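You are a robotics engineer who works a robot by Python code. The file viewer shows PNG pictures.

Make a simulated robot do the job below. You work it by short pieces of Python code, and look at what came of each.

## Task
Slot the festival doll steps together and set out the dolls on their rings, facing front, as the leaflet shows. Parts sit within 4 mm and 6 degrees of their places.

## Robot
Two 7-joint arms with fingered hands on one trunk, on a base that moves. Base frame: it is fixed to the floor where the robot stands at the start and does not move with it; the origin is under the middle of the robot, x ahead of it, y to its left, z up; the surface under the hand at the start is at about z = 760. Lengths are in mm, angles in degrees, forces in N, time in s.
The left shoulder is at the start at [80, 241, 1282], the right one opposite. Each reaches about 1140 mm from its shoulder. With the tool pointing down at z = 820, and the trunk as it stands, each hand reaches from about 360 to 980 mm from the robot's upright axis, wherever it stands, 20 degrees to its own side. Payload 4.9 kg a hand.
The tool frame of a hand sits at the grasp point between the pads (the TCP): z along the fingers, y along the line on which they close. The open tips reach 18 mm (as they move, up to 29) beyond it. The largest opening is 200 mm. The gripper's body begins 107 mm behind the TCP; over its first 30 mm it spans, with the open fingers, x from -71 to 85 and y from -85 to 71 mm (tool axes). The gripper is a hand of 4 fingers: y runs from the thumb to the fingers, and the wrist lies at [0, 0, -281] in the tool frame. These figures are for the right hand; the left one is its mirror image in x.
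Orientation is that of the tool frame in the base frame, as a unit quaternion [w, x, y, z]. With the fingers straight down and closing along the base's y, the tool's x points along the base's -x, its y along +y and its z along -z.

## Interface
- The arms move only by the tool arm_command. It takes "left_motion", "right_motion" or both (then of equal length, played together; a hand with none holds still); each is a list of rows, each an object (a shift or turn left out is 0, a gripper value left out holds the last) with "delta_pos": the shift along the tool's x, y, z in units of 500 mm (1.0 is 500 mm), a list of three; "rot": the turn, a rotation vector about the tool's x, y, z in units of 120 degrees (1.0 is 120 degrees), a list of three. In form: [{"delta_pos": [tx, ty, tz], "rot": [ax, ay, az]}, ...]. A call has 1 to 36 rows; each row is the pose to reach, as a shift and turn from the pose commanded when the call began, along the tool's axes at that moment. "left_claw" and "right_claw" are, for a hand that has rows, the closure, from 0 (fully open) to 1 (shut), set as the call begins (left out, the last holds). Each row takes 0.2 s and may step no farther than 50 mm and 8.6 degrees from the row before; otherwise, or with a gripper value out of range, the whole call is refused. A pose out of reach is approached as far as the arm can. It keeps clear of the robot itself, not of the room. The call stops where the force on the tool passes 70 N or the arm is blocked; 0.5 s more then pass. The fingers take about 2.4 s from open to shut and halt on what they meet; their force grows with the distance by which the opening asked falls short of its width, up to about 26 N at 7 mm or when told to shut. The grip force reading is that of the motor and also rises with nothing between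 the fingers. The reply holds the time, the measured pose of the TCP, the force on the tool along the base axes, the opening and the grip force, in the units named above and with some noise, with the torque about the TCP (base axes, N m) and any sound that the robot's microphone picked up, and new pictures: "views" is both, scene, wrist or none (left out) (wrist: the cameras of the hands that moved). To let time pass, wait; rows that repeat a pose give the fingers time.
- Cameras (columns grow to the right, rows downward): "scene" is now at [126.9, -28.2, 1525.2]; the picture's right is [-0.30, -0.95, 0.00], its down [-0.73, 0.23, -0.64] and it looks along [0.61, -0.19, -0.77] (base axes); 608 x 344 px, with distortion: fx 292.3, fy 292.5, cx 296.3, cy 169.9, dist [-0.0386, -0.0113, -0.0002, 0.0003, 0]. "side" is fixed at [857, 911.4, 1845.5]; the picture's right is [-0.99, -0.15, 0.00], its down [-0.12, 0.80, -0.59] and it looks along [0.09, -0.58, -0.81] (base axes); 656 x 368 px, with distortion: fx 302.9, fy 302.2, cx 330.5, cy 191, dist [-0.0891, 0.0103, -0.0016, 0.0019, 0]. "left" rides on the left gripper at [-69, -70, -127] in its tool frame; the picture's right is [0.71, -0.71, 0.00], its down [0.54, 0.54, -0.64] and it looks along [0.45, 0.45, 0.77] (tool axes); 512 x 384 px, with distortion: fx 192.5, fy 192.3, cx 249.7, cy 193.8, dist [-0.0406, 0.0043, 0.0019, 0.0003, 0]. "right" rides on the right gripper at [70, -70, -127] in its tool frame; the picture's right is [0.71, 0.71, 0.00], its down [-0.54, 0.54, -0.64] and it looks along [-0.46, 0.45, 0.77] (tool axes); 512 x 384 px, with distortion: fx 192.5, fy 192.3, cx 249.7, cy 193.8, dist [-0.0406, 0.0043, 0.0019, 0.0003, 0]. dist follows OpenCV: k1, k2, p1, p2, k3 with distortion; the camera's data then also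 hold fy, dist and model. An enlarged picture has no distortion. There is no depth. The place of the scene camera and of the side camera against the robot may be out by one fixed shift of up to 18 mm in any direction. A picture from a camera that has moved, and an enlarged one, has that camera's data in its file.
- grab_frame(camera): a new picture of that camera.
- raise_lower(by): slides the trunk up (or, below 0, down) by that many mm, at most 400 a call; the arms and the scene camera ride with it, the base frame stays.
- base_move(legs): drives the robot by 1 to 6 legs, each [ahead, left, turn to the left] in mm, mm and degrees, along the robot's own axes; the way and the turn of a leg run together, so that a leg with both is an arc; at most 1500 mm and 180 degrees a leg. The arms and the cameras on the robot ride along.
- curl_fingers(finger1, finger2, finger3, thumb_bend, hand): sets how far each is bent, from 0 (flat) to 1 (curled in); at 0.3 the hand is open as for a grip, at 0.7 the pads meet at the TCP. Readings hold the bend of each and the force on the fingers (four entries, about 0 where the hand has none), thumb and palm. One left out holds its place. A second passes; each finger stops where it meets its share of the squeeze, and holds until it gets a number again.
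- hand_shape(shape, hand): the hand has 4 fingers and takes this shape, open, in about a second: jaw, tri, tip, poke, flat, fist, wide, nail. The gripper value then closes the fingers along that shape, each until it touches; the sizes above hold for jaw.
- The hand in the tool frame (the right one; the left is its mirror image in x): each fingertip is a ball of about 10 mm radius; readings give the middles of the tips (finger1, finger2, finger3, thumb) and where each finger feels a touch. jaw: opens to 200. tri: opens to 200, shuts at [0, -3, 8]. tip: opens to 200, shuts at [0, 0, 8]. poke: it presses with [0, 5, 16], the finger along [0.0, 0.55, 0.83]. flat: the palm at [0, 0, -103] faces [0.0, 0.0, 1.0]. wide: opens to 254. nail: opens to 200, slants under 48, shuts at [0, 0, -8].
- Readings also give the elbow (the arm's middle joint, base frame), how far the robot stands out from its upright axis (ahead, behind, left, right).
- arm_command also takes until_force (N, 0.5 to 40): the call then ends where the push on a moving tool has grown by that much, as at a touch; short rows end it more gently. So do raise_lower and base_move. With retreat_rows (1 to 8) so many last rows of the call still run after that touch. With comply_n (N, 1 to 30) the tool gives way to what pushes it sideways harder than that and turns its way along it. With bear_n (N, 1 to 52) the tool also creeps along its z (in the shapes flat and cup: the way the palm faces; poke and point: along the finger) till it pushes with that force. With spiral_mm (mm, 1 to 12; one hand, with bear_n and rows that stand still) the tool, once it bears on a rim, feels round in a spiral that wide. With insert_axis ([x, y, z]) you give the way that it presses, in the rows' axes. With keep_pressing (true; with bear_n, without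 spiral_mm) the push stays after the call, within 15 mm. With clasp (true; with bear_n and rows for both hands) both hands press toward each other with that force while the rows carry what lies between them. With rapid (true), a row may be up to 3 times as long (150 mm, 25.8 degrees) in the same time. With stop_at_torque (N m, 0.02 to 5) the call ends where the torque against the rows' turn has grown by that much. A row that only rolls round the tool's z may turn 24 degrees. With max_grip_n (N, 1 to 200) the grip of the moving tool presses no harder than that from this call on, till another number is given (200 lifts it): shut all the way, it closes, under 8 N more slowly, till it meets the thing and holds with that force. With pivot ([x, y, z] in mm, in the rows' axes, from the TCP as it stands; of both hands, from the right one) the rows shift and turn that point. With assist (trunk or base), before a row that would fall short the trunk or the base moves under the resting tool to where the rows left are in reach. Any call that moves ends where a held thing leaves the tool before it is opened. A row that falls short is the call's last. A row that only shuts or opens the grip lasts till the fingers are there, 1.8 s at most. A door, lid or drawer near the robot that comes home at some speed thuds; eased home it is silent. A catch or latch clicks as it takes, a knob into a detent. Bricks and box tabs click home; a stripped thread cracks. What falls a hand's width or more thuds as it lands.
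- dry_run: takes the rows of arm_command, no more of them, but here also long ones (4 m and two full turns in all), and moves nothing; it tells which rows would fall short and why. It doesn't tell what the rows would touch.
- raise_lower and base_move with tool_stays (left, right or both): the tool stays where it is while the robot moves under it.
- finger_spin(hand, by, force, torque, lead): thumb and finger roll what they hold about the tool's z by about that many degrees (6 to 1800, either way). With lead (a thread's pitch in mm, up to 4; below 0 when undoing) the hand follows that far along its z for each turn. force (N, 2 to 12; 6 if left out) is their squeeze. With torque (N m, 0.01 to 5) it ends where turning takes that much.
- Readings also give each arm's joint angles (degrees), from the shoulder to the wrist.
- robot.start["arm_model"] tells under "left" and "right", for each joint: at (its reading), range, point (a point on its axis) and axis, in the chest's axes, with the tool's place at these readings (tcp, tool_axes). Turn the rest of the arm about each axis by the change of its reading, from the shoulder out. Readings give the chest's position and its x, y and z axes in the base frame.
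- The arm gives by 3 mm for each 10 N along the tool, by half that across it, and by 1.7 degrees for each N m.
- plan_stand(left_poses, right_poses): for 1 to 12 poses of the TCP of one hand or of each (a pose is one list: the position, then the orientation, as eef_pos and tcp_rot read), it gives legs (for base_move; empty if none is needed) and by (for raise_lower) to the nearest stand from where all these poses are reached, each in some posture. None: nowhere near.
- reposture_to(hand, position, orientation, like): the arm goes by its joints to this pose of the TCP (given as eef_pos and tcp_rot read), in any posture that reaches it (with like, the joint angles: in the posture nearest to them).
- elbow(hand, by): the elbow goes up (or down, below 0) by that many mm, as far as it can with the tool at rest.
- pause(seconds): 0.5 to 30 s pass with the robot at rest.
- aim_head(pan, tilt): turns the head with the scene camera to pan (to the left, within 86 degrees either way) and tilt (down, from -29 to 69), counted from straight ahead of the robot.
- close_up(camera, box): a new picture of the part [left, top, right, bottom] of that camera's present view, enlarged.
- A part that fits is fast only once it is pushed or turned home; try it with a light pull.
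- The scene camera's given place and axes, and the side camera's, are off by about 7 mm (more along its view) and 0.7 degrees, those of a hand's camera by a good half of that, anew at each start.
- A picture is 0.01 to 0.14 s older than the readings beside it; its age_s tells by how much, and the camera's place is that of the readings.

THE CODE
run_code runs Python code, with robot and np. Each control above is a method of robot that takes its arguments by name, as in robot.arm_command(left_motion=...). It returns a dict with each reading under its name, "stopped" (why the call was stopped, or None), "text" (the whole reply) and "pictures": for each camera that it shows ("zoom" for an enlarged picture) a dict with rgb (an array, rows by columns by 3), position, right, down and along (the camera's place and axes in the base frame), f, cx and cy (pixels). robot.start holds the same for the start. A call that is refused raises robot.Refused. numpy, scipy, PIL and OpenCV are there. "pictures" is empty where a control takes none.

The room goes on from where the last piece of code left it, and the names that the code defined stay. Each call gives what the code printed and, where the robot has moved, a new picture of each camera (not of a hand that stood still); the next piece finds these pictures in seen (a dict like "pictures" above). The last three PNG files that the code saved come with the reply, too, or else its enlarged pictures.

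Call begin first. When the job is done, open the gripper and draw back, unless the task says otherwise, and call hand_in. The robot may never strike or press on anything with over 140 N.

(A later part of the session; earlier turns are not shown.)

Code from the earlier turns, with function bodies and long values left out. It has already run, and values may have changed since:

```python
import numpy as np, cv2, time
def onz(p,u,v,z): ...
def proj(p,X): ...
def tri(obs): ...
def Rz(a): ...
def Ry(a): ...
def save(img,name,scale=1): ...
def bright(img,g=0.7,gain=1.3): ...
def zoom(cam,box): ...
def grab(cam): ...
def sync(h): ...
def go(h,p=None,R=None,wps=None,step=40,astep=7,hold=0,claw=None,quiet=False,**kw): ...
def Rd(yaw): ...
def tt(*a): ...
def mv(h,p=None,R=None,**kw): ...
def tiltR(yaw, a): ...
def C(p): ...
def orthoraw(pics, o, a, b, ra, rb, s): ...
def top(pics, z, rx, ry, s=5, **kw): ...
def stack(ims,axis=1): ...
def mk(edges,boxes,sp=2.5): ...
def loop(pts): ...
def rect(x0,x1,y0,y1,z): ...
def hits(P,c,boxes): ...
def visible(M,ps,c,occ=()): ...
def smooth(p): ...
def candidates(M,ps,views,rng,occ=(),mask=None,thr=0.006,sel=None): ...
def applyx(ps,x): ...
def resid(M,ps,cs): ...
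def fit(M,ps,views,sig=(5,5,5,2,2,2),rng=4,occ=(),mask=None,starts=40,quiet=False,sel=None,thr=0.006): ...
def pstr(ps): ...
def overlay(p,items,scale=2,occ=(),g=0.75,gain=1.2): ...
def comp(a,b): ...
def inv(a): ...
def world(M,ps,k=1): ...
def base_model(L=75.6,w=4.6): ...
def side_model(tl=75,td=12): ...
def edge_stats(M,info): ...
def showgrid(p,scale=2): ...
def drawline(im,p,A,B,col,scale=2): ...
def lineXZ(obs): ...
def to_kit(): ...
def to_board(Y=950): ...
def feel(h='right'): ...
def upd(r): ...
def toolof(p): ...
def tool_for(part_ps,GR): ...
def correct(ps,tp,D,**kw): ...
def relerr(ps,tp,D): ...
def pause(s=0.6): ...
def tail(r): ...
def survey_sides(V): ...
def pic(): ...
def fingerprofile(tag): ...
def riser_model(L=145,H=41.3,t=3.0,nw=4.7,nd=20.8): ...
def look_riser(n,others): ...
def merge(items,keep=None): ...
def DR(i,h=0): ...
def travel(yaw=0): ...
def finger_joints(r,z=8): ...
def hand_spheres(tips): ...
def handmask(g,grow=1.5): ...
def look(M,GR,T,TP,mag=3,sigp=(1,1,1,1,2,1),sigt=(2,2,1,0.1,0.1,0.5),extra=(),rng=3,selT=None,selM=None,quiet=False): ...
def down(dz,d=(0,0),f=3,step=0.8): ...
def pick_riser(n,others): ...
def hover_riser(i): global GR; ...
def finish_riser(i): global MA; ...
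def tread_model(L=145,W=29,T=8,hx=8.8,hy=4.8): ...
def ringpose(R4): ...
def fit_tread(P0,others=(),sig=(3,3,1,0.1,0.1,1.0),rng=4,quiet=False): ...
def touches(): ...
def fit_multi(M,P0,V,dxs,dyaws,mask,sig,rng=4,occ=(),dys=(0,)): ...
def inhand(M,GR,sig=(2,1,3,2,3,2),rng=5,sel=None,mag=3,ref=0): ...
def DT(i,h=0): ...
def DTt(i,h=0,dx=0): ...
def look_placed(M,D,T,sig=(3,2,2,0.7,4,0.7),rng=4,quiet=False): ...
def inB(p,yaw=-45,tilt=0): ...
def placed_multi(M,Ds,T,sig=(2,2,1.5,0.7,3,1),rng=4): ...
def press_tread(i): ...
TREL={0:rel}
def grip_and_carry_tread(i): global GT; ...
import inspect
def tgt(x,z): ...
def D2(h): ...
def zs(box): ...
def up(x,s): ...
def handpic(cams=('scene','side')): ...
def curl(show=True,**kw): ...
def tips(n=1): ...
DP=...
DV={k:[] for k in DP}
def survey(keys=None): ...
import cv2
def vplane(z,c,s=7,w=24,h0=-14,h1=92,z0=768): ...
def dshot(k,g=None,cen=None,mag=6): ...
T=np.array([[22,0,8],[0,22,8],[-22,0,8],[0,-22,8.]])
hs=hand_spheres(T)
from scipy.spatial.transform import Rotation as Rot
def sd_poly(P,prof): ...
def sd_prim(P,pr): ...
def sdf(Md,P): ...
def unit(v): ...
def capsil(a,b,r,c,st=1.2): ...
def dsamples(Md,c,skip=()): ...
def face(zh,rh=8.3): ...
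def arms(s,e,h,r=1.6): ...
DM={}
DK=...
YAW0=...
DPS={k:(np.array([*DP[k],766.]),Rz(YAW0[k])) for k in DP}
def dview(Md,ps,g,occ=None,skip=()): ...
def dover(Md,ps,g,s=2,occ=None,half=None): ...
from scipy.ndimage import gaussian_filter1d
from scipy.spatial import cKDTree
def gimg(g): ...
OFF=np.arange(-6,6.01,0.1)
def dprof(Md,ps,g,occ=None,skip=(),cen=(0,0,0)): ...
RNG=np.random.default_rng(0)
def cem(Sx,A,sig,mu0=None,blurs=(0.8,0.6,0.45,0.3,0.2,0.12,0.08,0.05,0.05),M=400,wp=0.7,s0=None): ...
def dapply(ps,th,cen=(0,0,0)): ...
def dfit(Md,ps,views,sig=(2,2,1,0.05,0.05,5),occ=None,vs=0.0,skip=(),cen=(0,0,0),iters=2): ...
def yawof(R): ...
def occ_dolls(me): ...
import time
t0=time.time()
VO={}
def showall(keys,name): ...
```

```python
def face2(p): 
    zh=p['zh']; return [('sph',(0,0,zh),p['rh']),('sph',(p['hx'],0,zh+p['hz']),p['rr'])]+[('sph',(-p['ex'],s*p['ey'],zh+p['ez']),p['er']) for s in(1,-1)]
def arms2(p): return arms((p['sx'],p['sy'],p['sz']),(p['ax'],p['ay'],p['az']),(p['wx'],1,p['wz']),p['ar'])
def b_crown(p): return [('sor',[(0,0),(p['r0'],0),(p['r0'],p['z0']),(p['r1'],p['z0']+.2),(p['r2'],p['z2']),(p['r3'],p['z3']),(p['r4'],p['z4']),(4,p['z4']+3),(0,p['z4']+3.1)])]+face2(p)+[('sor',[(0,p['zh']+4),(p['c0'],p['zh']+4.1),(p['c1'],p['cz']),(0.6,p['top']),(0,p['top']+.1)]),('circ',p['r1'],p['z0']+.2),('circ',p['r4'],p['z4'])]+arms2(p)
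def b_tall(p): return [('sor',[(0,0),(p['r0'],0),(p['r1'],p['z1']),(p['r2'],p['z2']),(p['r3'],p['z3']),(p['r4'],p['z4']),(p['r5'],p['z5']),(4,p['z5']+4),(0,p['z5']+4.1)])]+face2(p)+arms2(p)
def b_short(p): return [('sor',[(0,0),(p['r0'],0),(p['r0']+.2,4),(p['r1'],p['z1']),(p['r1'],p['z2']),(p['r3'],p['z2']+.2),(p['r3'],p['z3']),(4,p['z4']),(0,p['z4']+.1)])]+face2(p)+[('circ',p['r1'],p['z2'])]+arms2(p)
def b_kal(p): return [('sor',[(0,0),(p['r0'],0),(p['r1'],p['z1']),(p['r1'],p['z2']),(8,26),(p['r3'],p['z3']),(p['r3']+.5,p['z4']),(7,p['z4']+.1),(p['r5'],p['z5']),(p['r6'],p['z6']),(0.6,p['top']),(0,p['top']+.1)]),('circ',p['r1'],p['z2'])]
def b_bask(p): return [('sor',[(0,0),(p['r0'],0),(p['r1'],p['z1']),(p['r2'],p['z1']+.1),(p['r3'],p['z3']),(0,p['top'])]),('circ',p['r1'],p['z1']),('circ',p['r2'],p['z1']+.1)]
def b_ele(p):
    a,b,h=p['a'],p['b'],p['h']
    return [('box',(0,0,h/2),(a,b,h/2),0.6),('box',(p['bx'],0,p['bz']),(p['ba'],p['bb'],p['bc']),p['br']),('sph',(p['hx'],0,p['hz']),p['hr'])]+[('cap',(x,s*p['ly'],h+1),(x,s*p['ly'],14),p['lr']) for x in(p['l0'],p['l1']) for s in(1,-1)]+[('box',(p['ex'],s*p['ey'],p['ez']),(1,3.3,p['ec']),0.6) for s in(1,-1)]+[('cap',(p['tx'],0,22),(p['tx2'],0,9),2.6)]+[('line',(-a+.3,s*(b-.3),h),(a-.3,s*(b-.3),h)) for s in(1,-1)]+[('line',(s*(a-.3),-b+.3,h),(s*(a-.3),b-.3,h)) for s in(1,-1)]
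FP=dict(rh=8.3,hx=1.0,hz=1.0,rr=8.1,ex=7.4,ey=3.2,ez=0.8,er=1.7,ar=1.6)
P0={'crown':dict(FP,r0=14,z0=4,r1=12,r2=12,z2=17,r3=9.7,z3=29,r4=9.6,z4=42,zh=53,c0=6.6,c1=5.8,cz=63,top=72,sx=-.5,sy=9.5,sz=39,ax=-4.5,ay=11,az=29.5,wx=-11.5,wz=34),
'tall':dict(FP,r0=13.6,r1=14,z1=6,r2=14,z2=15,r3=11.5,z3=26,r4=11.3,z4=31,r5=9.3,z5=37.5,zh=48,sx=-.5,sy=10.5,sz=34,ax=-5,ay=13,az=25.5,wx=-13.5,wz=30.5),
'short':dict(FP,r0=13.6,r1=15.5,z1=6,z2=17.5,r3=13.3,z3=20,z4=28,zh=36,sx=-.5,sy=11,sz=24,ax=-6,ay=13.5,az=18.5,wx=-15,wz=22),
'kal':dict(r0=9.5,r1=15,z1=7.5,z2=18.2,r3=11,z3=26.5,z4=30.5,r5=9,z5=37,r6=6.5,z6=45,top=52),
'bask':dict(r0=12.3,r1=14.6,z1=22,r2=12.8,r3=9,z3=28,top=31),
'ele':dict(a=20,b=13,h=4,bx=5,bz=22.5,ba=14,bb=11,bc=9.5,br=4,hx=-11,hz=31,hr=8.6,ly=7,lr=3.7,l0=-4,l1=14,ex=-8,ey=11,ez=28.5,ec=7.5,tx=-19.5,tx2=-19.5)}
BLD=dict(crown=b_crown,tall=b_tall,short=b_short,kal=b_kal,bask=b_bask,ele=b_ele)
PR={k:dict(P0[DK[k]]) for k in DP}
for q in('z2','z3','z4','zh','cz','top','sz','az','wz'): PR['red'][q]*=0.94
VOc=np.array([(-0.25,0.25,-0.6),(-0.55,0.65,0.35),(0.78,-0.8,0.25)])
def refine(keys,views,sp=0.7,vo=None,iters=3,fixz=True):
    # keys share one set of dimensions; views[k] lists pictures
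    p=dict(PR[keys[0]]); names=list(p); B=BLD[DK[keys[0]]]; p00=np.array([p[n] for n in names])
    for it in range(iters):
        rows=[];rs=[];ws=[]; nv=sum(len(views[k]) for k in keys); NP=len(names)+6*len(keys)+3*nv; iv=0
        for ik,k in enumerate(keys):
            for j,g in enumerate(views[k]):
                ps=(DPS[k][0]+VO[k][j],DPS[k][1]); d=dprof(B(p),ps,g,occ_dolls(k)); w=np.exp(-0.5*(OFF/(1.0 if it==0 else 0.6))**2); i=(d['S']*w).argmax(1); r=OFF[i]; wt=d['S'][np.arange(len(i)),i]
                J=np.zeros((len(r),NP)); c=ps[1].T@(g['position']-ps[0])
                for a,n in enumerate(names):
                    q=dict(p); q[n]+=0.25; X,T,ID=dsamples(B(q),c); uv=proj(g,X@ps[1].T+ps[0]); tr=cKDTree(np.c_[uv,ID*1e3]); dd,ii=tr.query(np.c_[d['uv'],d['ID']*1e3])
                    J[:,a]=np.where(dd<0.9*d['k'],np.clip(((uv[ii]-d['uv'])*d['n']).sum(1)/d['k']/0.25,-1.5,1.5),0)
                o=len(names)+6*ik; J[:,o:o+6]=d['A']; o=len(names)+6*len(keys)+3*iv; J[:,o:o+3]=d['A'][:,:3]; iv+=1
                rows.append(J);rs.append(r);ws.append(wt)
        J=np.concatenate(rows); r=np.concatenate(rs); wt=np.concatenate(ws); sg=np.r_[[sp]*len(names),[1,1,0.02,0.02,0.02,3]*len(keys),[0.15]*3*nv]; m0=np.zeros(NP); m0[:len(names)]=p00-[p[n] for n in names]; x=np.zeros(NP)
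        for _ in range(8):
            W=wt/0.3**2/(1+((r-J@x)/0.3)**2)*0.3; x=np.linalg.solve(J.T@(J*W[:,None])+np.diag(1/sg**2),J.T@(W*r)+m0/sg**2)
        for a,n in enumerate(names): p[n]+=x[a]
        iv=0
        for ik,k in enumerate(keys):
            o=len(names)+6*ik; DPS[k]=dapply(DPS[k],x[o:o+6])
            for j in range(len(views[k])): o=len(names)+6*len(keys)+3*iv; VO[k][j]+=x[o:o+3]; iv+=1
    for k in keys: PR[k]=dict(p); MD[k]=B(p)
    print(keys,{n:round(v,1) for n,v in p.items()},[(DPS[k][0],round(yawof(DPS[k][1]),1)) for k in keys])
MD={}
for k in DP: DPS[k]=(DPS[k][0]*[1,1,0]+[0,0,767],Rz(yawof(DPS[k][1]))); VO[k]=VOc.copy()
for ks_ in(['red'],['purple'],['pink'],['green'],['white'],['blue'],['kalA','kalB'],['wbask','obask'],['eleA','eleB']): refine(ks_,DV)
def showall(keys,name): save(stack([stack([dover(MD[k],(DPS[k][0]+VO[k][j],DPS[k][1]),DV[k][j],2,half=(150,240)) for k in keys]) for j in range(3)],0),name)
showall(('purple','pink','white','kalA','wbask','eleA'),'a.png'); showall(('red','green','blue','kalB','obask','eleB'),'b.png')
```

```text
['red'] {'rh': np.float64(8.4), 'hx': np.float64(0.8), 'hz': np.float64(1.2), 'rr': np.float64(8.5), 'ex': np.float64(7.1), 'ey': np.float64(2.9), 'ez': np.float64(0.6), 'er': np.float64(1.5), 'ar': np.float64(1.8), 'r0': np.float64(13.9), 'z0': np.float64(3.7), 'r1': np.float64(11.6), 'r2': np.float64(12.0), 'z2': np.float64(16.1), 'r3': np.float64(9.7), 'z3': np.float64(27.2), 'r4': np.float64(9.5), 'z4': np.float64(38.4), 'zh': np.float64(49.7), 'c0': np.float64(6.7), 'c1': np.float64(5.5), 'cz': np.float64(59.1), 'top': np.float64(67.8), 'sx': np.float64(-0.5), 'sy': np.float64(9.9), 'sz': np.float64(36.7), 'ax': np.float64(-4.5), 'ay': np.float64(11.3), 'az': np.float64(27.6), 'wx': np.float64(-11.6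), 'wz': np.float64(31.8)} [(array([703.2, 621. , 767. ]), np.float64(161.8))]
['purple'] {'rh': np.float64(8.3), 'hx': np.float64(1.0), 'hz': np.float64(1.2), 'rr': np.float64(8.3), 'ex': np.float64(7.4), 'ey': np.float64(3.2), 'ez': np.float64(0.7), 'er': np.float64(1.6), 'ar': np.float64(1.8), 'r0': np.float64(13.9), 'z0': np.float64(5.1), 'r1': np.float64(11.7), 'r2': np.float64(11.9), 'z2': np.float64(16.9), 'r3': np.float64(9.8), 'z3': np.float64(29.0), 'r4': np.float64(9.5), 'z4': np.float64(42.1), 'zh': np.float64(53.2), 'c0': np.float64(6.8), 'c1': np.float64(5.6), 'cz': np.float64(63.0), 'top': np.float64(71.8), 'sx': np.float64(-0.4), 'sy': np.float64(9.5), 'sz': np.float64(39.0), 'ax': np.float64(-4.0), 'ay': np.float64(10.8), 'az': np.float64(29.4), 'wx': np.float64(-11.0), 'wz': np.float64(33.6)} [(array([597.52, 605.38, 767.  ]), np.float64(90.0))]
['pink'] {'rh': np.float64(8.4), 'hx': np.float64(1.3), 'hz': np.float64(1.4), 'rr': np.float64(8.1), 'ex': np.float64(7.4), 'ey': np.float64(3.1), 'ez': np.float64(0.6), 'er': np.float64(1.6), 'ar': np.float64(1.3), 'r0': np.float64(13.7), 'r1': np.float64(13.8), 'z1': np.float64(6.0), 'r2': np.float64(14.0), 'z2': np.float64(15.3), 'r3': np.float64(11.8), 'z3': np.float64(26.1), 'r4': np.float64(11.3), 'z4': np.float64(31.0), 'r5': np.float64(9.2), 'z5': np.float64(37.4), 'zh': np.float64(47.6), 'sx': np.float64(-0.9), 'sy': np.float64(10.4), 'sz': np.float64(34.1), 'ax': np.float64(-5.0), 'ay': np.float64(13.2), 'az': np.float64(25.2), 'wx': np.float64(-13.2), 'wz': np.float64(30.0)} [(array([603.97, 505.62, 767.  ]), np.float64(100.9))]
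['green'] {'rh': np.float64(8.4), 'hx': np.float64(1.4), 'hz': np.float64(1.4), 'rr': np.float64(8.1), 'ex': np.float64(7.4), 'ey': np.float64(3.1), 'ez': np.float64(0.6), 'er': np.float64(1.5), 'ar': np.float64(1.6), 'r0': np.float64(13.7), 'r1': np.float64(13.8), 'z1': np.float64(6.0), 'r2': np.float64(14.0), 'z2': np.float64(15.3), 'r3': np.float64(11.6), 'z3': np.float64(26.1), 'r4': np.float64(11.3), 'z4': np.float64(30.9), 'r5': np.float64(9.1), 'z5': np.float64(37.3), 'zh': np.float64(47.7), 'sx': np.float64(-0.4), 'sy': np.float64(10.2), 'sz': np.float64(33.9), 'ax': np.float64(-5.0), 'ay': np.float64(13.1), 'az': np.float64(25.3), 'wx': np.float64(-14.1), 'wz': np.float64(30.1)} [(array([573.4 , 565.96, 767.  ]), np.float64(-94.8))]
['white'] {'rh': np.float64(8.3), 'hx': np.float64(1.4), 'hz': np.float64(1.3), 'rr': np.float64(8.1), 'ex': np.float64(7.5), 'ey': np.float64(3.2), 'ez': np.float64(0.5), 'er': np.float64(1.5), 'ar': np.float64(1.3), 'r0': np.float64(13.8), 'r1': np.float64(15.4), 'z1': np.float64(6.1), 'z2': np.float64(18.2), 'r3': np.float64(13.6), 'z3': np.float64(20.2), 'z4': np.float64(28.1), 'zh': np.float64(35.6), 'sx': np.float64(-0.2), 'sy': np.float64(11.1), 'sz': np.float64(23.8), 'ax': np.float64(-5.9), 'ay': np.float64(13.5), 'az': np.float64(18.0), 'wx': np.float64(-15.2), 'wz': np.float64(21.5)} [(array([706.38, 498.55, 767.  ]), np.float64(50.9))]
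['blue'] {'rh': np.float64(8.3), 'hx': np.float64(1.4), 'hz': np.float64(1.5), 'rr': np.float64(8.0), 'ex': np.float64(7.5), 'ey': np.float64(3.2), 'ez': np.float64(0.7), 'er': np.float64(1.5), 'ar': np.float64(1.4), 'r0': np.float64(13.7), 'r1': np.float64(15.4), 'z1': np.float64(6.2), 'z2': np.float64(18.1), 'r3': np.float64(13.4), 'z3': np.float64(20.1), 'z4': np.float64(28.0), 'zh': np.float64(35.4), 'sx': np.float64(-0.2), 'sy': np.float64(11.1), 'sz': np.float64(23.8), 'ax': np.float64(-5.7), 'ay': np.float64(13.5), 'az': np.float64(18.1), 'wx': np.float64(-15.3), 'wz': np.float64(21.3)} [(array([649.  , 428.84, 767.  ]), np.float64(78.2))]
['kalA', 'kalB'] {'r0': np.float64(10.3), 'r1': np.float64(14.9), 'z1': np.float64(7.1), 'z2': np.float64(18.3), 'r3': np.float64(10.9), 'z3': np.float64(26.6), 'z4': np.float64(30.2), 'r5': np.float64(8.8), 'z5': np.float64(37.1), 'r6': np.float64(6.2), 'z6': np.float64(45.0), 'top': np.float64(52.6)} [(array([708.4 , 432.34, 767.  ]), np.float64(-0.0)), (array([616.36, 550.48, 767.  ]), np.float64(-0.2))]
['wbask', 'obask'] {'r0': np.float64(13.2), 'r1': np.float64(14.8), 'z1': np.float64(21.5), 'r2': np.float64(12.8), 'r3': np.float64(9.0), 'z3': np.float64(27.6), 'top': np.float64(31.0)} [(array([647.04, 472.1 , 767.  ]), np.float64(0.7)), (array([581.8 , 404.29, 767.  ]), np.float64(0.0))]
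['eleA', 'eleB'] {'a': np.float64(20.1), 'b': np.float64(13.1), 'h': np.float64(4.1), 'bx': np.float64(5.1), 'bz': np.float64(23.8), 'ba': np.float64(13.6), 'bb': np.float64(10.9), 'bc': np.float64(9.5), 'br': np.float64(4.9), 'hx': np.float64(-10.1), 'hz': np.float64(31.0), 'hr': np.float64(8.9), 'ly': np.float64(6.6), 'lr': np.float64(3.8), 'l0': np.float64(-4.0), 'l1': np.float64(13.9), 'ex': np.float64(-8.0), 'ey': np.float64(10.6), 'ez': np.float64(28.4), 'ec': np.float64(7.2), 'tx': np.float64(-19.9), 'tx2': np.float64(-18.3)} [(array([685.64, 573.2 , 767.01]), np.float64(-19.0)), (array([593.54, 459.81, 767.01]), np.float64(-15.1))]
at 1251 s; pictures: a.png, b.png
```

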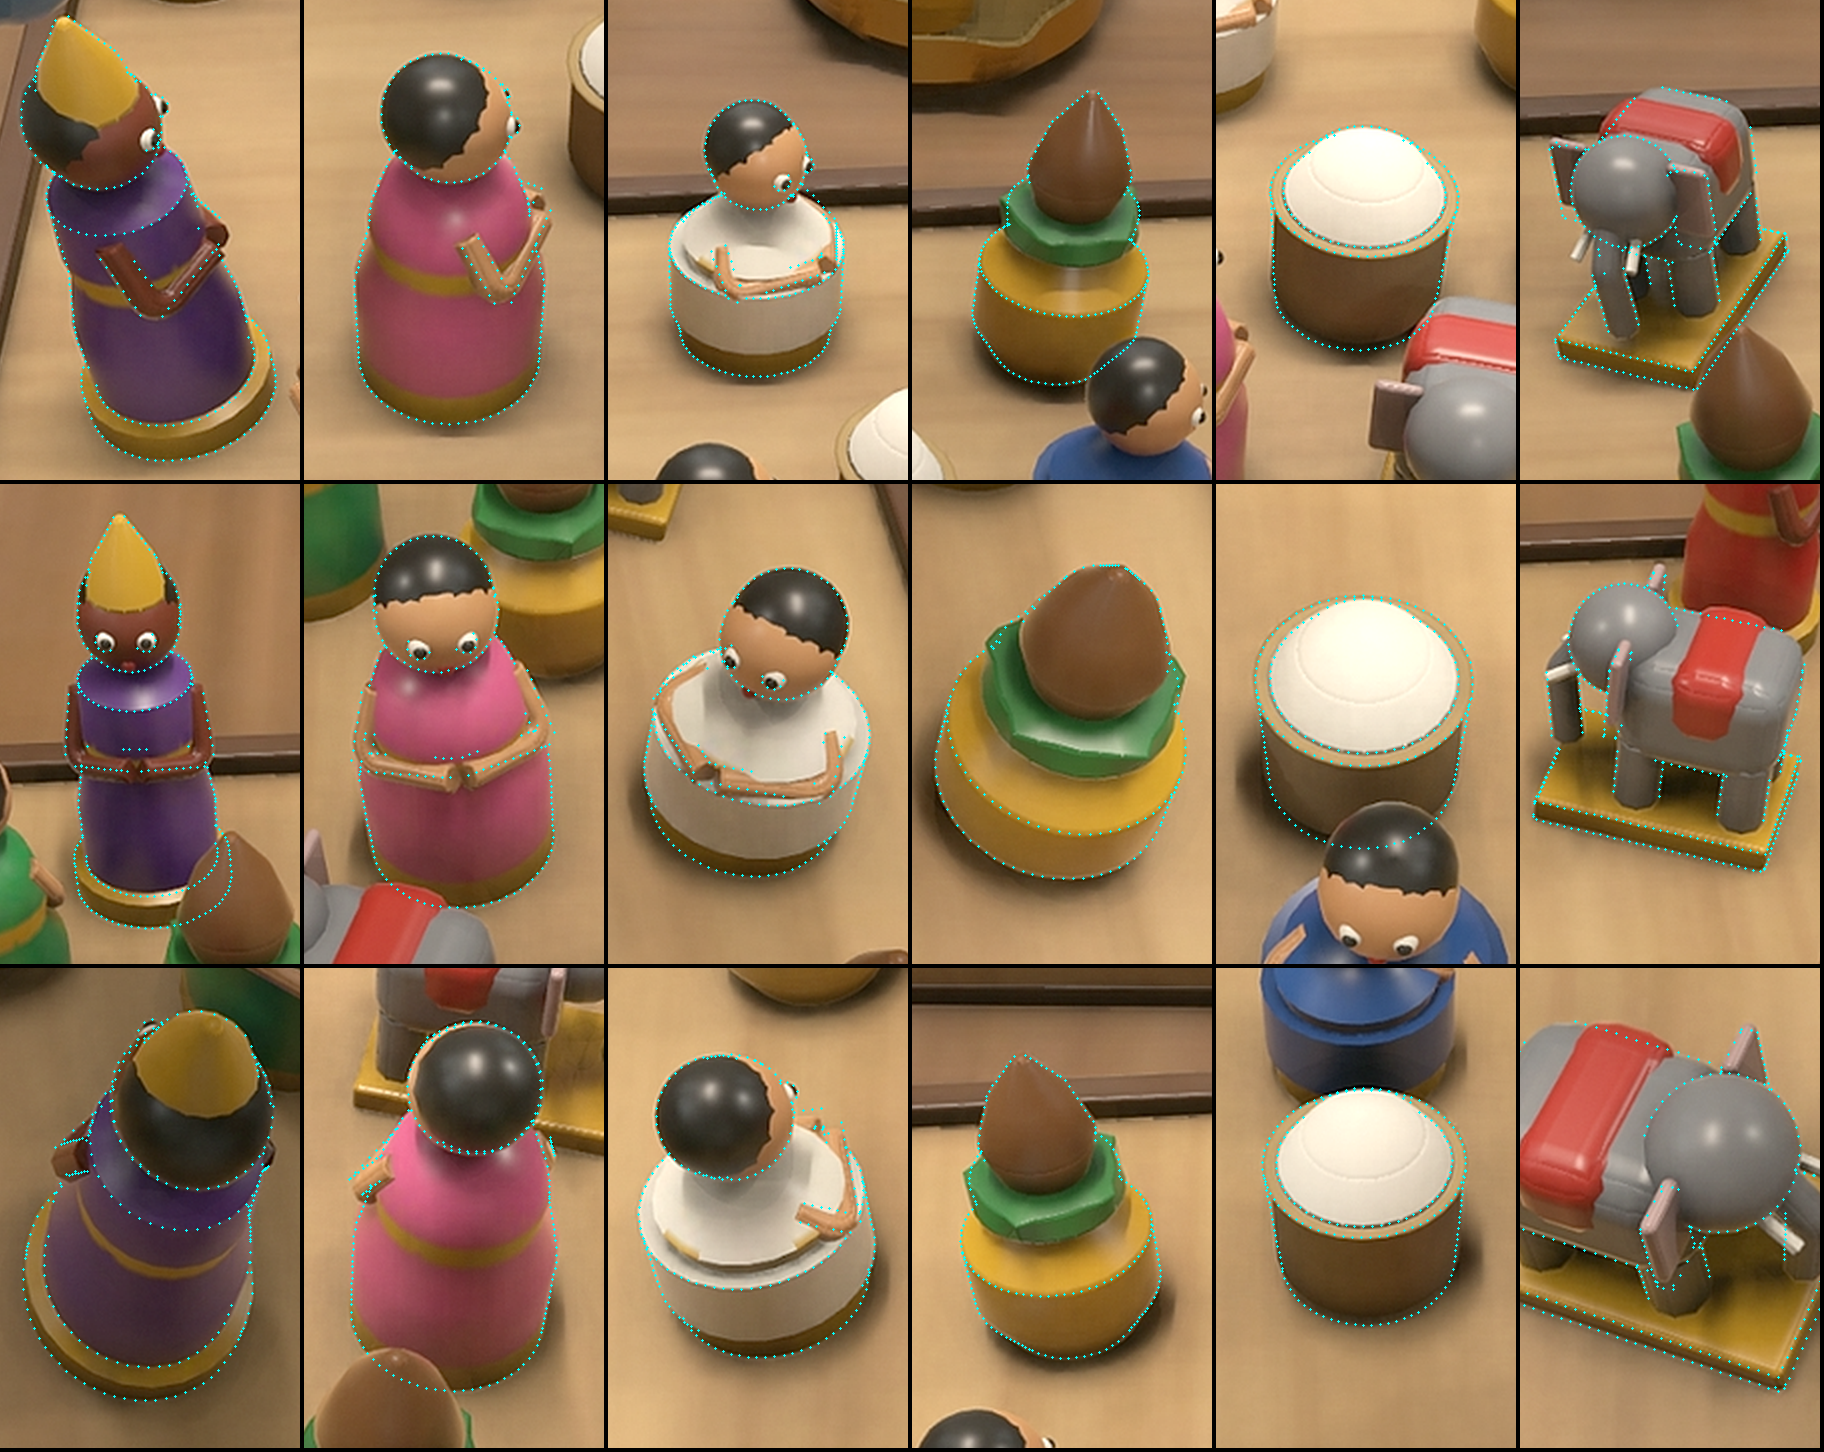

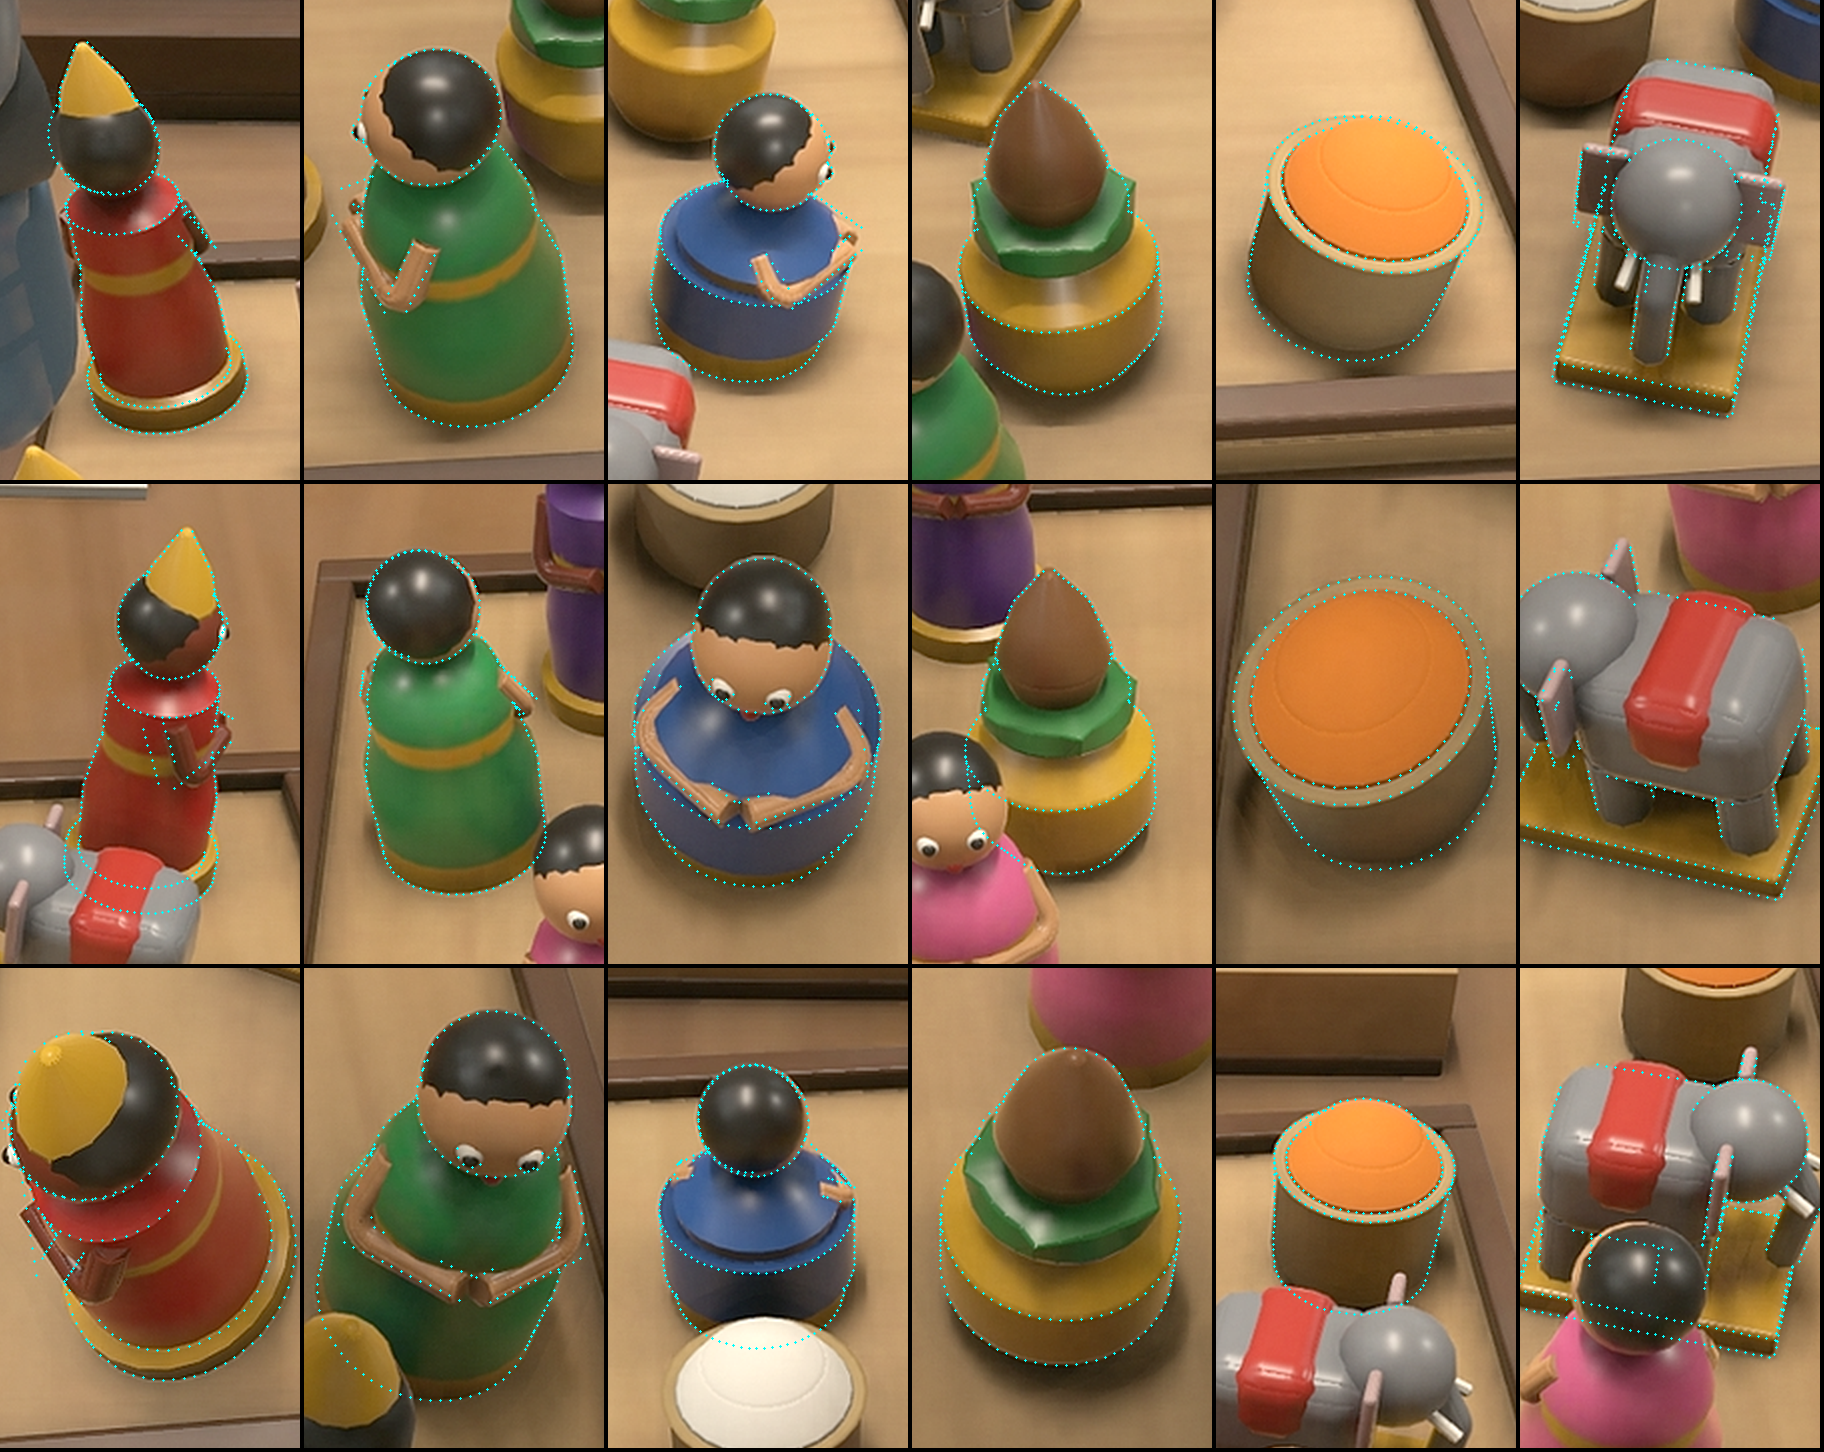

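```python
for y0 in (170,178,186):
    ps,sc,vo=dfit(MD['red'],(DPS['red'][0],Rz(y0)),DV['red'],sig=(.5,.5,.1,0.02,0.02,4),occ=occ_dolls('red'),vs=0.6,iters=3); print(ps[0],yawof(ps[1]),sc)
    if y0==170 or sc>bs: bs=sc; bp=ps
DPS['red']=bp; PR['red'].update(rr=8.2,hx=1.3,ex=7.4,ey=3.2,ay=10.8,sy=9.5); refine(['red'],DV)
print([j['range'] for j in robot.start['arm_model']['right']['joints']] if 'joints' in robot.start['arm_model']['right'] else robot.start['arm_model']['right'])
AX=np.array([[1,0,0],[0,1,0],[-1,0,0],[0,-1,0.]])
def chain(J,i):
    J=[np.array(j,float) for j in J]; P=[];Rr=[]
    for (a,b),(r0,r1) in zip(zip(J[:-1],J[1:]),((13,14),(13,13),(13,11.5))):
        for t in np.linspace(0,1,9): q=a+t*(b-a); P.append(q[0]*AX[i]+[0,0,q[1]]); Rr.append(r0+t*(r1-r0))
    return np.array(P),np.array(Rr)
FOLD=[(58,-110),(91,-54),(60.7,-28.9),(34.5,-38.5)]; TUCK=[(58,-110),(36,-49),(-3,-45),(-26,-57)]
def handS(mode,r):
    Js=[finger_joints(r)]*4
    if mode=='pinch': Js=[FOLD,finger_joints(r),TUCK,finger_joints(r)]
    if mode=='pinchF': Js=[FOLD,finger_joints(r),FOLD,finger_joints(r)]
    Z=[chain(J,i) for i,J in enumerate(Js)]
    return np.concatenate([z[0] for z in Z]),np.concatenate([z[1] for z in Z])
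def gtool(h,yaw,tilt,gx=0):
    R=Ry(-tilt)@Rd(yaw); return (np.array([gx,0,h])-8*R[:,2],R)
SLOT={'kalB':(2,84),'purple':(2,28),'red':(2,-28),'kalA':(2,-84),'eleA':(1,84),'pink':(1,28),'green':(1,-28),'eleB':(1,-84),'wbask':(0,84),'white':(0,28),'blue':(0,-28),'obask':(0,-84)}
def ring(k):
    i,y=SLOT[k]; t=TREL[i][0]; return np.array([t[0],t[1]+y,45*(i+1)+8])
STEPS=[('box',(TREL[i][0][0],0,45*(i+1)+4),(29,145,4),0.1) for i in range(3)]+[('box',(-84+62*i+2.5,0,45*i+22),(2.5,140,23),0.1) for i in range(3)]
ORDER=['red','purple','kalB','kalA','eleA','eleB','pink','green','wbask','obask','white','blue']
def clr_steps(k,G,mode,r,placed,dirv=(0,0,1)):
    P,Rr=handS(mode,r); P=P@G[1].T+G[0]+ring(k); P=np.concatenate([P+np.array(dirv)*s for s in(0,4,8,14,20,30,45,60)]); Rr=np.tile(Rr,8)
    o={'steps':(sdf(STEPS,P)-Rr).min()}
    for q in placed: o[q]=(sdf(MD[q],P-ring(q))-Rr).min()
    return o
def clr_tray(k,G,mode,r,left,yaw=None,dirv=(0,0,1)):
    ps=DPS[k] if yaw is None else (DPS[k][0],Rz(yaw)); Tl=comp(ps,G); P,Rr=handS(mode,r); P=P@Tl[1].T+Tl[0]; dv=ps[1]@np.array(dirv,float); P=np.concatenate([P+dv*s for s in(0,4,8,14,20,30,45,60)]); Rr=np.tile(Rr,8)
    o={'floor':(P[:,2]-Rr).min()-767}
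    for q in left: o[q]=(sdf(MD[q],(P-DPS[q][0])@DPS[q][1])-Rr).min()
    return o
def worst(o,n=2): return ' '.join('%s %.1f'%(k,v) for k,v in sorted(o.items(),key=lambda x:x[1])[:n])
def rep(k,mode,h,yaw,tilt,r,gx=0,dy=None,order=None,dirv=(0,0,1)):
    order=order or ORDER; i=order.index(k); G=gtool(h,yaw,tilt,gx)
    print(k,mode,'h',h,'yaw',yaw,'tilt',tilt,'dy',dy,'| tray:',worst(clr_tray(k,G,mode,r,order[i+1:],dy,dirv)),'| steps:',worst(clr_steps(k,G,mode,r,order[:i],dirv)))
rep('red','jaw',49.7,-75,0,25); rep('purple','jaw',53,-45,0,25)
for dy in(-40,-20,0,20,40): rep('kalB','jaw',37,-45,0,25,dy=dy); rep('kalB','jaw',15,-45,0,31,dy=dy)
for dy in(-20,0,20): rep('kalA','jaw',37,-45,0,25,dy=dy); rep('kalA','jaw',15,-45,0,31,dy=dy)
for t in(0,10,15,20,25):
    rep('eleA','pinch',25,0,t,27,gx=5); rep('eleB','pinch',25,0,t,27,gx=5); rep('pink','jaw',47.6,-45,t,24); rep('green','jaw',47.6,-45,t,24); rep('wbask','pinch',17,0,t,30,dy=0); rep('obask','pinch',17,0,t,30,dy=0); rep('white','jaw',35.5,-45,t,24); rep('blue','jaw',35.5,-45,t,24)
```

```text
[703.1  620.92 767.  ] 166.32186039798225 0.5099255195336231
[703.12 620.95 767.  ] 178.7503738257182 0.5223014492648732
[703.12 620.98 767.  ] -173.53102651087178 0.5212560536625584
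['red'] {'rh': np.float64(8.4), 'hx': np.float64(1.2), 'hz': np.float64(1.3), 'rr': np.float64(8.3), 'ex': np.float64(7.2), 'ey': np.float64(3.0), 'ez': np.float64(0.6), 'er': np.float64(1.3), 'ar': np.float64(1.7), 'r0': np.float64(14.0), 'z0': np.float64(3.7), 'r1': np.float64(11.5), 'r2': np.float64(12.1), 'z2': np.float64(16.2), 'r3': np.float64(9.7), 'z3': np.float64(27.2), 'r4': np.float64(9.5), 'z4': np.float64(38.2), 'zh': np.float64(49.6), 'c0': np.float64(6.8), 'c1': np.float64(5.4), 'cz': np.float64(59.2), 'top': np.float64(67.8), 'sx': np.float64(-0.0), 'sy': np.float64(9.7), 'sz': np.float64(36.6), 'ax': np.float64(-4.3), 'ay': np.float64(10.5), 'az': np.float64(27.4), 'wx': np.float64(-11.8), 'wz': np.float64(31.8)} [(array([703.21, 621.05, 767.  ]), np.float64(-179.2))]
{'at': [52.55, 78.11, -66.8, 107.56, 84.72, -115.33, -38.67], 'range': [[-107.0, 107.0], [-66.0, 124.0], [-147.0, 147.0], [2.0, 147.0], [-164.0, 164.0], [-115.0, 115.0], [-172.0, 172.0]], 'point': [[73.6, -240.9, 110.8], [74.1, -240.9, 0.5], [154.0, -345.2, -26.8], [372.7, -567.9, -74.3], [480.1, -499.1, -20.3], [637.6, -301.0, 101.0], [638.2, -301.0, 31.0]], 'axis': [[0.0046, 0.0, -1.0], [-0.7939, -0.608, -0.0037], [0.5959, -0.7769, -0.2032], [-0.2018, -0.3898, 0.8985], [0.5612, 0.7058, 0.4323], [0.7807, -0.6249, 0.0067], [0.0083, -0.0003, -1.0]], 'slides': [False, False, False, False, False, False, False], 'tcp': [640.0, -301.1, -179.7], 'tool_axes': [[-1.0, 0.0, -0.0083], [0.0, 1.0, -0.0003], [0.0083, -0.0003, -1.0]]}
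red jaw h 49.7 yaw -75 tilt 0 dy None | tray: eleA 16.0 floor 38.2 | steps: steps 38.2
purple jaw h 53 yaw -45 tilt 0 dy None | tray: green 2.2 kalB 19.9 | steps: red 21.1 steps 41.5
kalB jaw h 37 yaw -45 tilt 0 dy -40 | tray: pink -2.3 green -1.1 | steps: purple 18.0 steps 25.5
kalB jaw h 15 yaw -45 tilt 0 dy -40 | tray: pink -8.1 green -4.5 | steps: steps 3.5 purple 15.4
kalB jaw h 37 yaw -45 tilt 0 dy -20 | tray: green 9.3 pink 9.4 | steps: purple 18.0 steps 25.5
kalB jaw h 15 yaw -45 tilt 0 dy -20 | tray: eleA -0.8 floor 3.5 | steps: steps 3.5 purple 15.4
kalB jaw h 37 yaw -45 tilt 0 dy 0 | tray: green 0.3 pink 2.2 | steps: purple 18.0 steps 25.5
kalB jaw h 15 yaw -45 tilt 0 dy 0 | tray: green -6.4 pink -1.2 | steps: steps 3.5 purple 15.4
kalB jaw h 37 yaw -45 tilt 0 dy 20 | tray: green -8.7 pink -8.1 | steps: purple 18.0 steps 25.5
kalB jaw h 15 yaw -45 tilt 0 dy 20 | tray: green -17.2 pink -14.1 | steps: steps 3.5 purple 15.4
kalB jaw h 37 yaw -45 tilt 0 dy 40 | tray: pink -7.2 green -6.3 | steps: purple 18.0 steps 25.5
kalB jaw h 15 yaw -45 tilt 0 dy 40 | tray: pink -13.6 green -11.3 | steps: steps 3.5 purple 15.4
kalA jaw h 37 yaw -45 tilt 0 dy -20 | tray: blue 13.7 white 19.3 | steps: red 18.3 steps 25.5
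kalA jaw h 15 yaw -45 tilt 0 dy -20 | tray: blue 2.6 floor 3.5 | steps: steps 3.5 red 15.3
kalA jaw h 37 yaw -45 tilt 0 dy 0 | tray: blue 22.5 floor 25.5 | steps: red 18.3 steps 25.5
kalA jaw h 15 yaw -45 tilt 0 dy 0 | tray: floor 3.5 wbask 9.7 | steps: steps 3.5 red 15.3
kalA jaw h 37 yaw -45 tilt 0 dy 20 | tray: blue 15.5 white 21.4 | steps: red 18.3 steps 25.5
kalA jaw h 15 yaw -45 tilt 0 dy 20 | tray: floor 3.5 blue 6.1 | steps: steps 3.5 red 15.3
eleA pinch h 25 yaw 0 tilt 0 dy None | tray: floor 13.5 white 25.0 | steps: kalB -2.4 steps 13.5
eleB pinch h 25 yaw 0 tilt 0 dy None | tray: pink -13.5 obask 2.9 | steps: kalA -2.4 steps 13.5
pink jaw h 47.6 yaw -45 tilt 0 dy None | tray: wbask 18.0 green 21.9 | steps: red -1.4 kalB 2.7
green jaw h 47.6 yaw -45 tilt 0 dy None | tray: floor 36.1 wbask 69.3 | steps: purple -4.5 kalA 3.8
wbask pinch h 17 yaw 0 tilt 0 dy 0 | tray: blue -18.4 floor 5.5 | steps: eleA -8.1 steps 5.5
obask pinch h 17 yaw 0 tilt 0 dy 0 | tray: floor 5.5 blue 33.0 | steps: eleB -8.1 steps 5.5
white jaw h 35.5 yaw -45 tilt 0 dy None | tray: floor 24.0 blue 49.5 | steps: eleA -4.7 green -4.1
blue jaw h 35.5 yaw -45 tilt 0 dy None | tray: floor 24.0 | steps: eleB -5.4 pink -3.4
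eleA pinch h 25 yaw 0 tilt 10 dy None | tray: floor 13.5 green 26.8 | steps: kalB 9.4 steps 13.5
eleB pinch h 25 yaw 0 tilt 10 dy None | tray: pink -15.9 obask 2.8 | steps: kalA 9.4 steps 13.5
pink jaw h 47.6 yaw -45 tilt 10 dy None | tray: wbask 16.2 green 25.9 | steps: steps 5.9 red 9.4
green jaw h 47.6 yaw -45 tilt 10 dy None | tray: floor 33.2 wbask 73.5 | steps: steps 5.9 purple 6.4
wbask pinch h 17 yaw 0 tilt 10 dy 0 | tray: blue -15.1 floor 5.5 | steps: eleA 4.0 steps 5.5
obask pinch h 17 yaw 0 tilt 10 dy 0 | tray: floor 5.5 blue 40.5 | steps: eleB 4.0 steps 5.5
white jaw h 35.5 yaw -45 tilt 10 dy None | tray: floor 21.1 blue 44.0 | steps: steps 2.5 green 5.0
blue jaw h 35.5 yaw -45 tilt 10 dy None | tray: floor 21.1 | steps: steps 2.5 eleB 4.9
eleA pinch h 25 yaw 0 tilt 15 dy None | tray: floor 13.5 green 22.4 | steps: steps 13.5 kalB 15.2
eleB pinch h 25 yaw 0 tilt 15 dy None | tray: pink -16.7 obask 2.7 | steps: steps 13.5 kalA 15.2
pink jaw h 47.6 yaw -45 tilt 15 dy None | tray: wbask 15.1 green 27.3 | steps: steps 6.7 red 15.2
green jaw h 47.6 yaw -45 tilt 15 dy None | tray: floor 31.7 wbask 74.8 | steps: steps 6.7 purple 12.3
wbask pinch h 17 yaw 0 tilt 15 dy 0 | tray: blue -13.7 floor 5.5 | steps: steps 5.5 eleA 9.8
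obask pinch h 17 yaw 0 tilt 15 dy 0 | tray: floor 5.5 blue 40.5 | steps: steps 5.5 eleB 9.8
white jaw h 35.5 yaw -45 tilt 15 dy None | tray: floor 19.6 blue 40.9 | steps: steps 4.0 eleA 10.5
blue jaw h 35.5 yaw -45 tilt 15 dy None | tray: floor 19.6 | steps: steps 4.0 eleB 10.0
eleA pinch h 25 yaw 0 tilt 20 dy None | tray: floor 13.5 green 20.1 | steps: steps 13.5 kalB 21.1
eleB pinch h 25 yaw 0 tilt 20 dy None | tray: pink -16.6 obask 2.6 | steps: steps 13.5 kalA 21.1
pink jaw h 47.6 yaw -45 tilt 20 dy None | tray: wbask 13.7 green 28.4 | steps: steps 7.7 eleA 15.5
green jaw h 47.6 yaw -45 tilt 20 dy None | tray: floor 30.3 wbask 75.8 | steps: steps 7.7 eleB 15.5
wbask pinch h 17 yaw 0 tilt 20 dy 0 | tray: blue -12.9 floor 5.5 | steps: steps 5.5 eleA 15.6
obask pinch h 17 yaw 0 tilt 20 dy 0 | tray: floor 5.5 blue 40.5 | steps: steps 5.5 eleB 15.6
white jaw h 35.5 yaw -45 tilt 20 dy None | tray: floor 18.2 blue 37.8 | steps: steps 5.3 eleA 15.3
blue jaw h 35.5 yaw -45 tilt 20 dy None | tray: floor 18.2 | steps: steps 5.3 eleB 14.8
eleA pinch h 25 yaw 0 tilt 25 dy None | tray: floor 13.5 green 16.6 | steps: steps 13.5 kalB 26.8
eleB pinch h 25 yaw 0 tilt 25 dy None | tray: pink -15.6 obask 2.5 | steps: steps 13.5 kalA 26.8
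pink jaw h 47.6 yaw -45 tilt 25 dy None | tray: wbask 12.2 blue 23.8 | steps: steps 8.8 eleA 14.9
green jaw h 47.6 yaw -45 tilt 25 dy None | tray: floor 28.9 wbask 76.7 | steps: steps 8.8 eleB 14.9
wbask pinch h 17 yaw 0 tilt 25 dy 0 | tray: blue -12.9 floor 5.5 | steps: steps 5.5 eleA 21.2
obask pinch h 17 yaw 0 tilt 25 dy 0 | tray: floor 5.5 blue 40.5 | steps: steps 5.5 eleB 21.2
white jaw h 35.5 yaw -45 tilt 25 dy None | tray: floor 16.8 blue 34.9 | steps: steps 6.3 wbask 16.5
blue jaw h 35.5 yaw -45 tilt 25 dy None | tray: floor 16.8 | steps: steps 6.3 white 16.3
at 1251 s; pictures: none, as the robot has not moved
```

```python
ORDER=['red','purple','kalB','kalA','eleA','pink','eleB','green','obask','blue','wbask','white']
sync('right')
go('right',wps=[([640,580,980],Rd(-135)),([520,600,980],Rd(-45))],step=20,hold=1,claw=0.2)
r=go('right',wps=[([440,680,960],Rd(-40)),([430,760,900],Rd(-35))],step=15,hold=3,until_force=8)
g=grab('right'); save(up(g['rgb'],2),'a.png')
```

```text
r p=[519.61 599.15 981.9 ] zyx=[-44.52   0.09   0.14] F=[ 0.3  -0.53  0.2 ] M=[-0.   -0.02 -0.02] w=159.4 g=0.0
OFF by [  68.47 -140.77   73.8 ]
shoulder); short by 13.0 mm and 1.0 degrees)
right joints allow a turn about the tool's z of: [170.0, -220.0]
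trunk travel left (down, up): [-444.0, 396.0]
robot x, y, heading: [455.6, 825.0, -20.2]
stands out: [437.0, 300.0, 753.0, 750.0]
chest position: [461.8, 826.2, 1430.1]
chest axes: [[0.9401, -0.3408, -0.0018], [0.3408, 0.9401, -0.0003], [0.0018, -0.0004, 1.0]]
head pan, tilt: [-37.9, 35.1]
r p=[498.47 619.23 973.8 ] zyx=[-43.6    0.11   0.02] F=[ 0.31 -0.85  0.5 ] M=[-0.01  0.02  0.01] w=159.4 g=0.0
at 1257 s; pictures: scene, right, side, a.png
```

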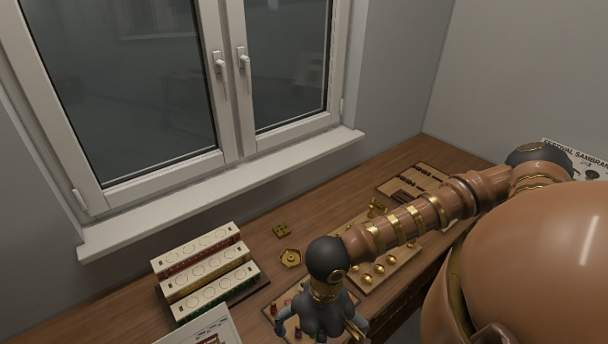

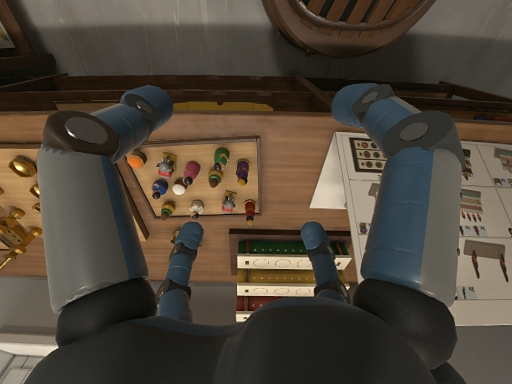

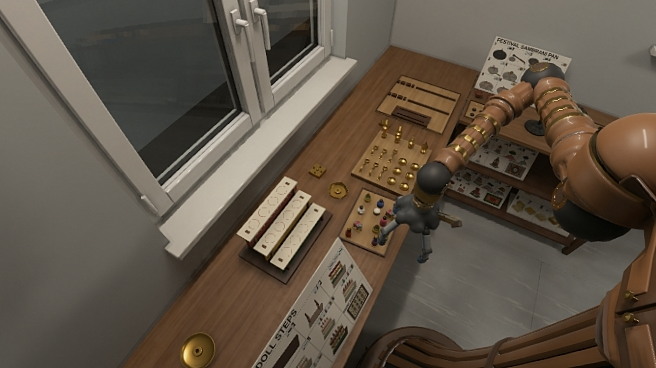

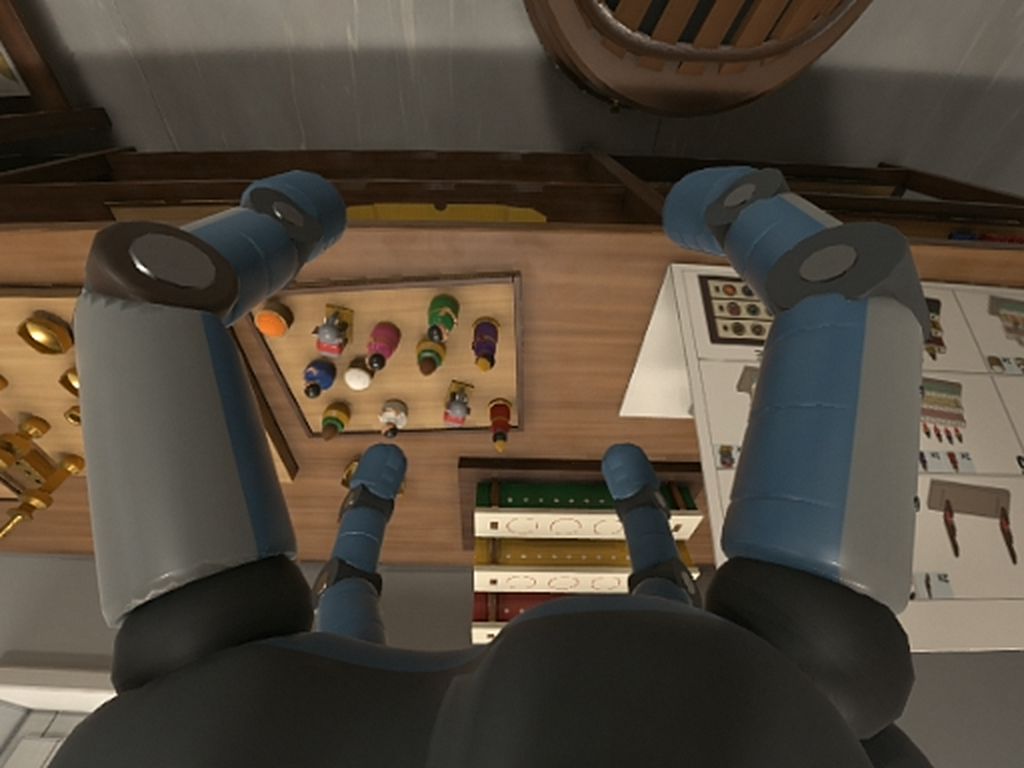

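```python
sync('right')
r=go('right',wps=[([505,620,950],Rd(0)),([505,630,900],Rd(5))],step=15,hold=3,claw=0.1)
g=C(grab('right')); uv=proj(g,np.array([[545,830,800.]]))[0]; print(uv)
z=zoom('right',[int(uv[0]-43),int(uv[1]-32),int(uv[0]+43),int(uv[1]+32)])
save(stack([up(g['rgb'],1.5),up(bright(z['rgb'])[::-1,::-1].copy(),2.2)]),'a.png')
```

```text
r p=[507.72 629.2  900.9 ] zyx=[4.94 0.3  0.29] F=[-0.63 -0.02  0.1 ] M=[-0.02  0.02  0.  ] w=180.0 g=0.1
[305.59 230.08]
at 1260 s; pictures: scene, right, side, a.png
```

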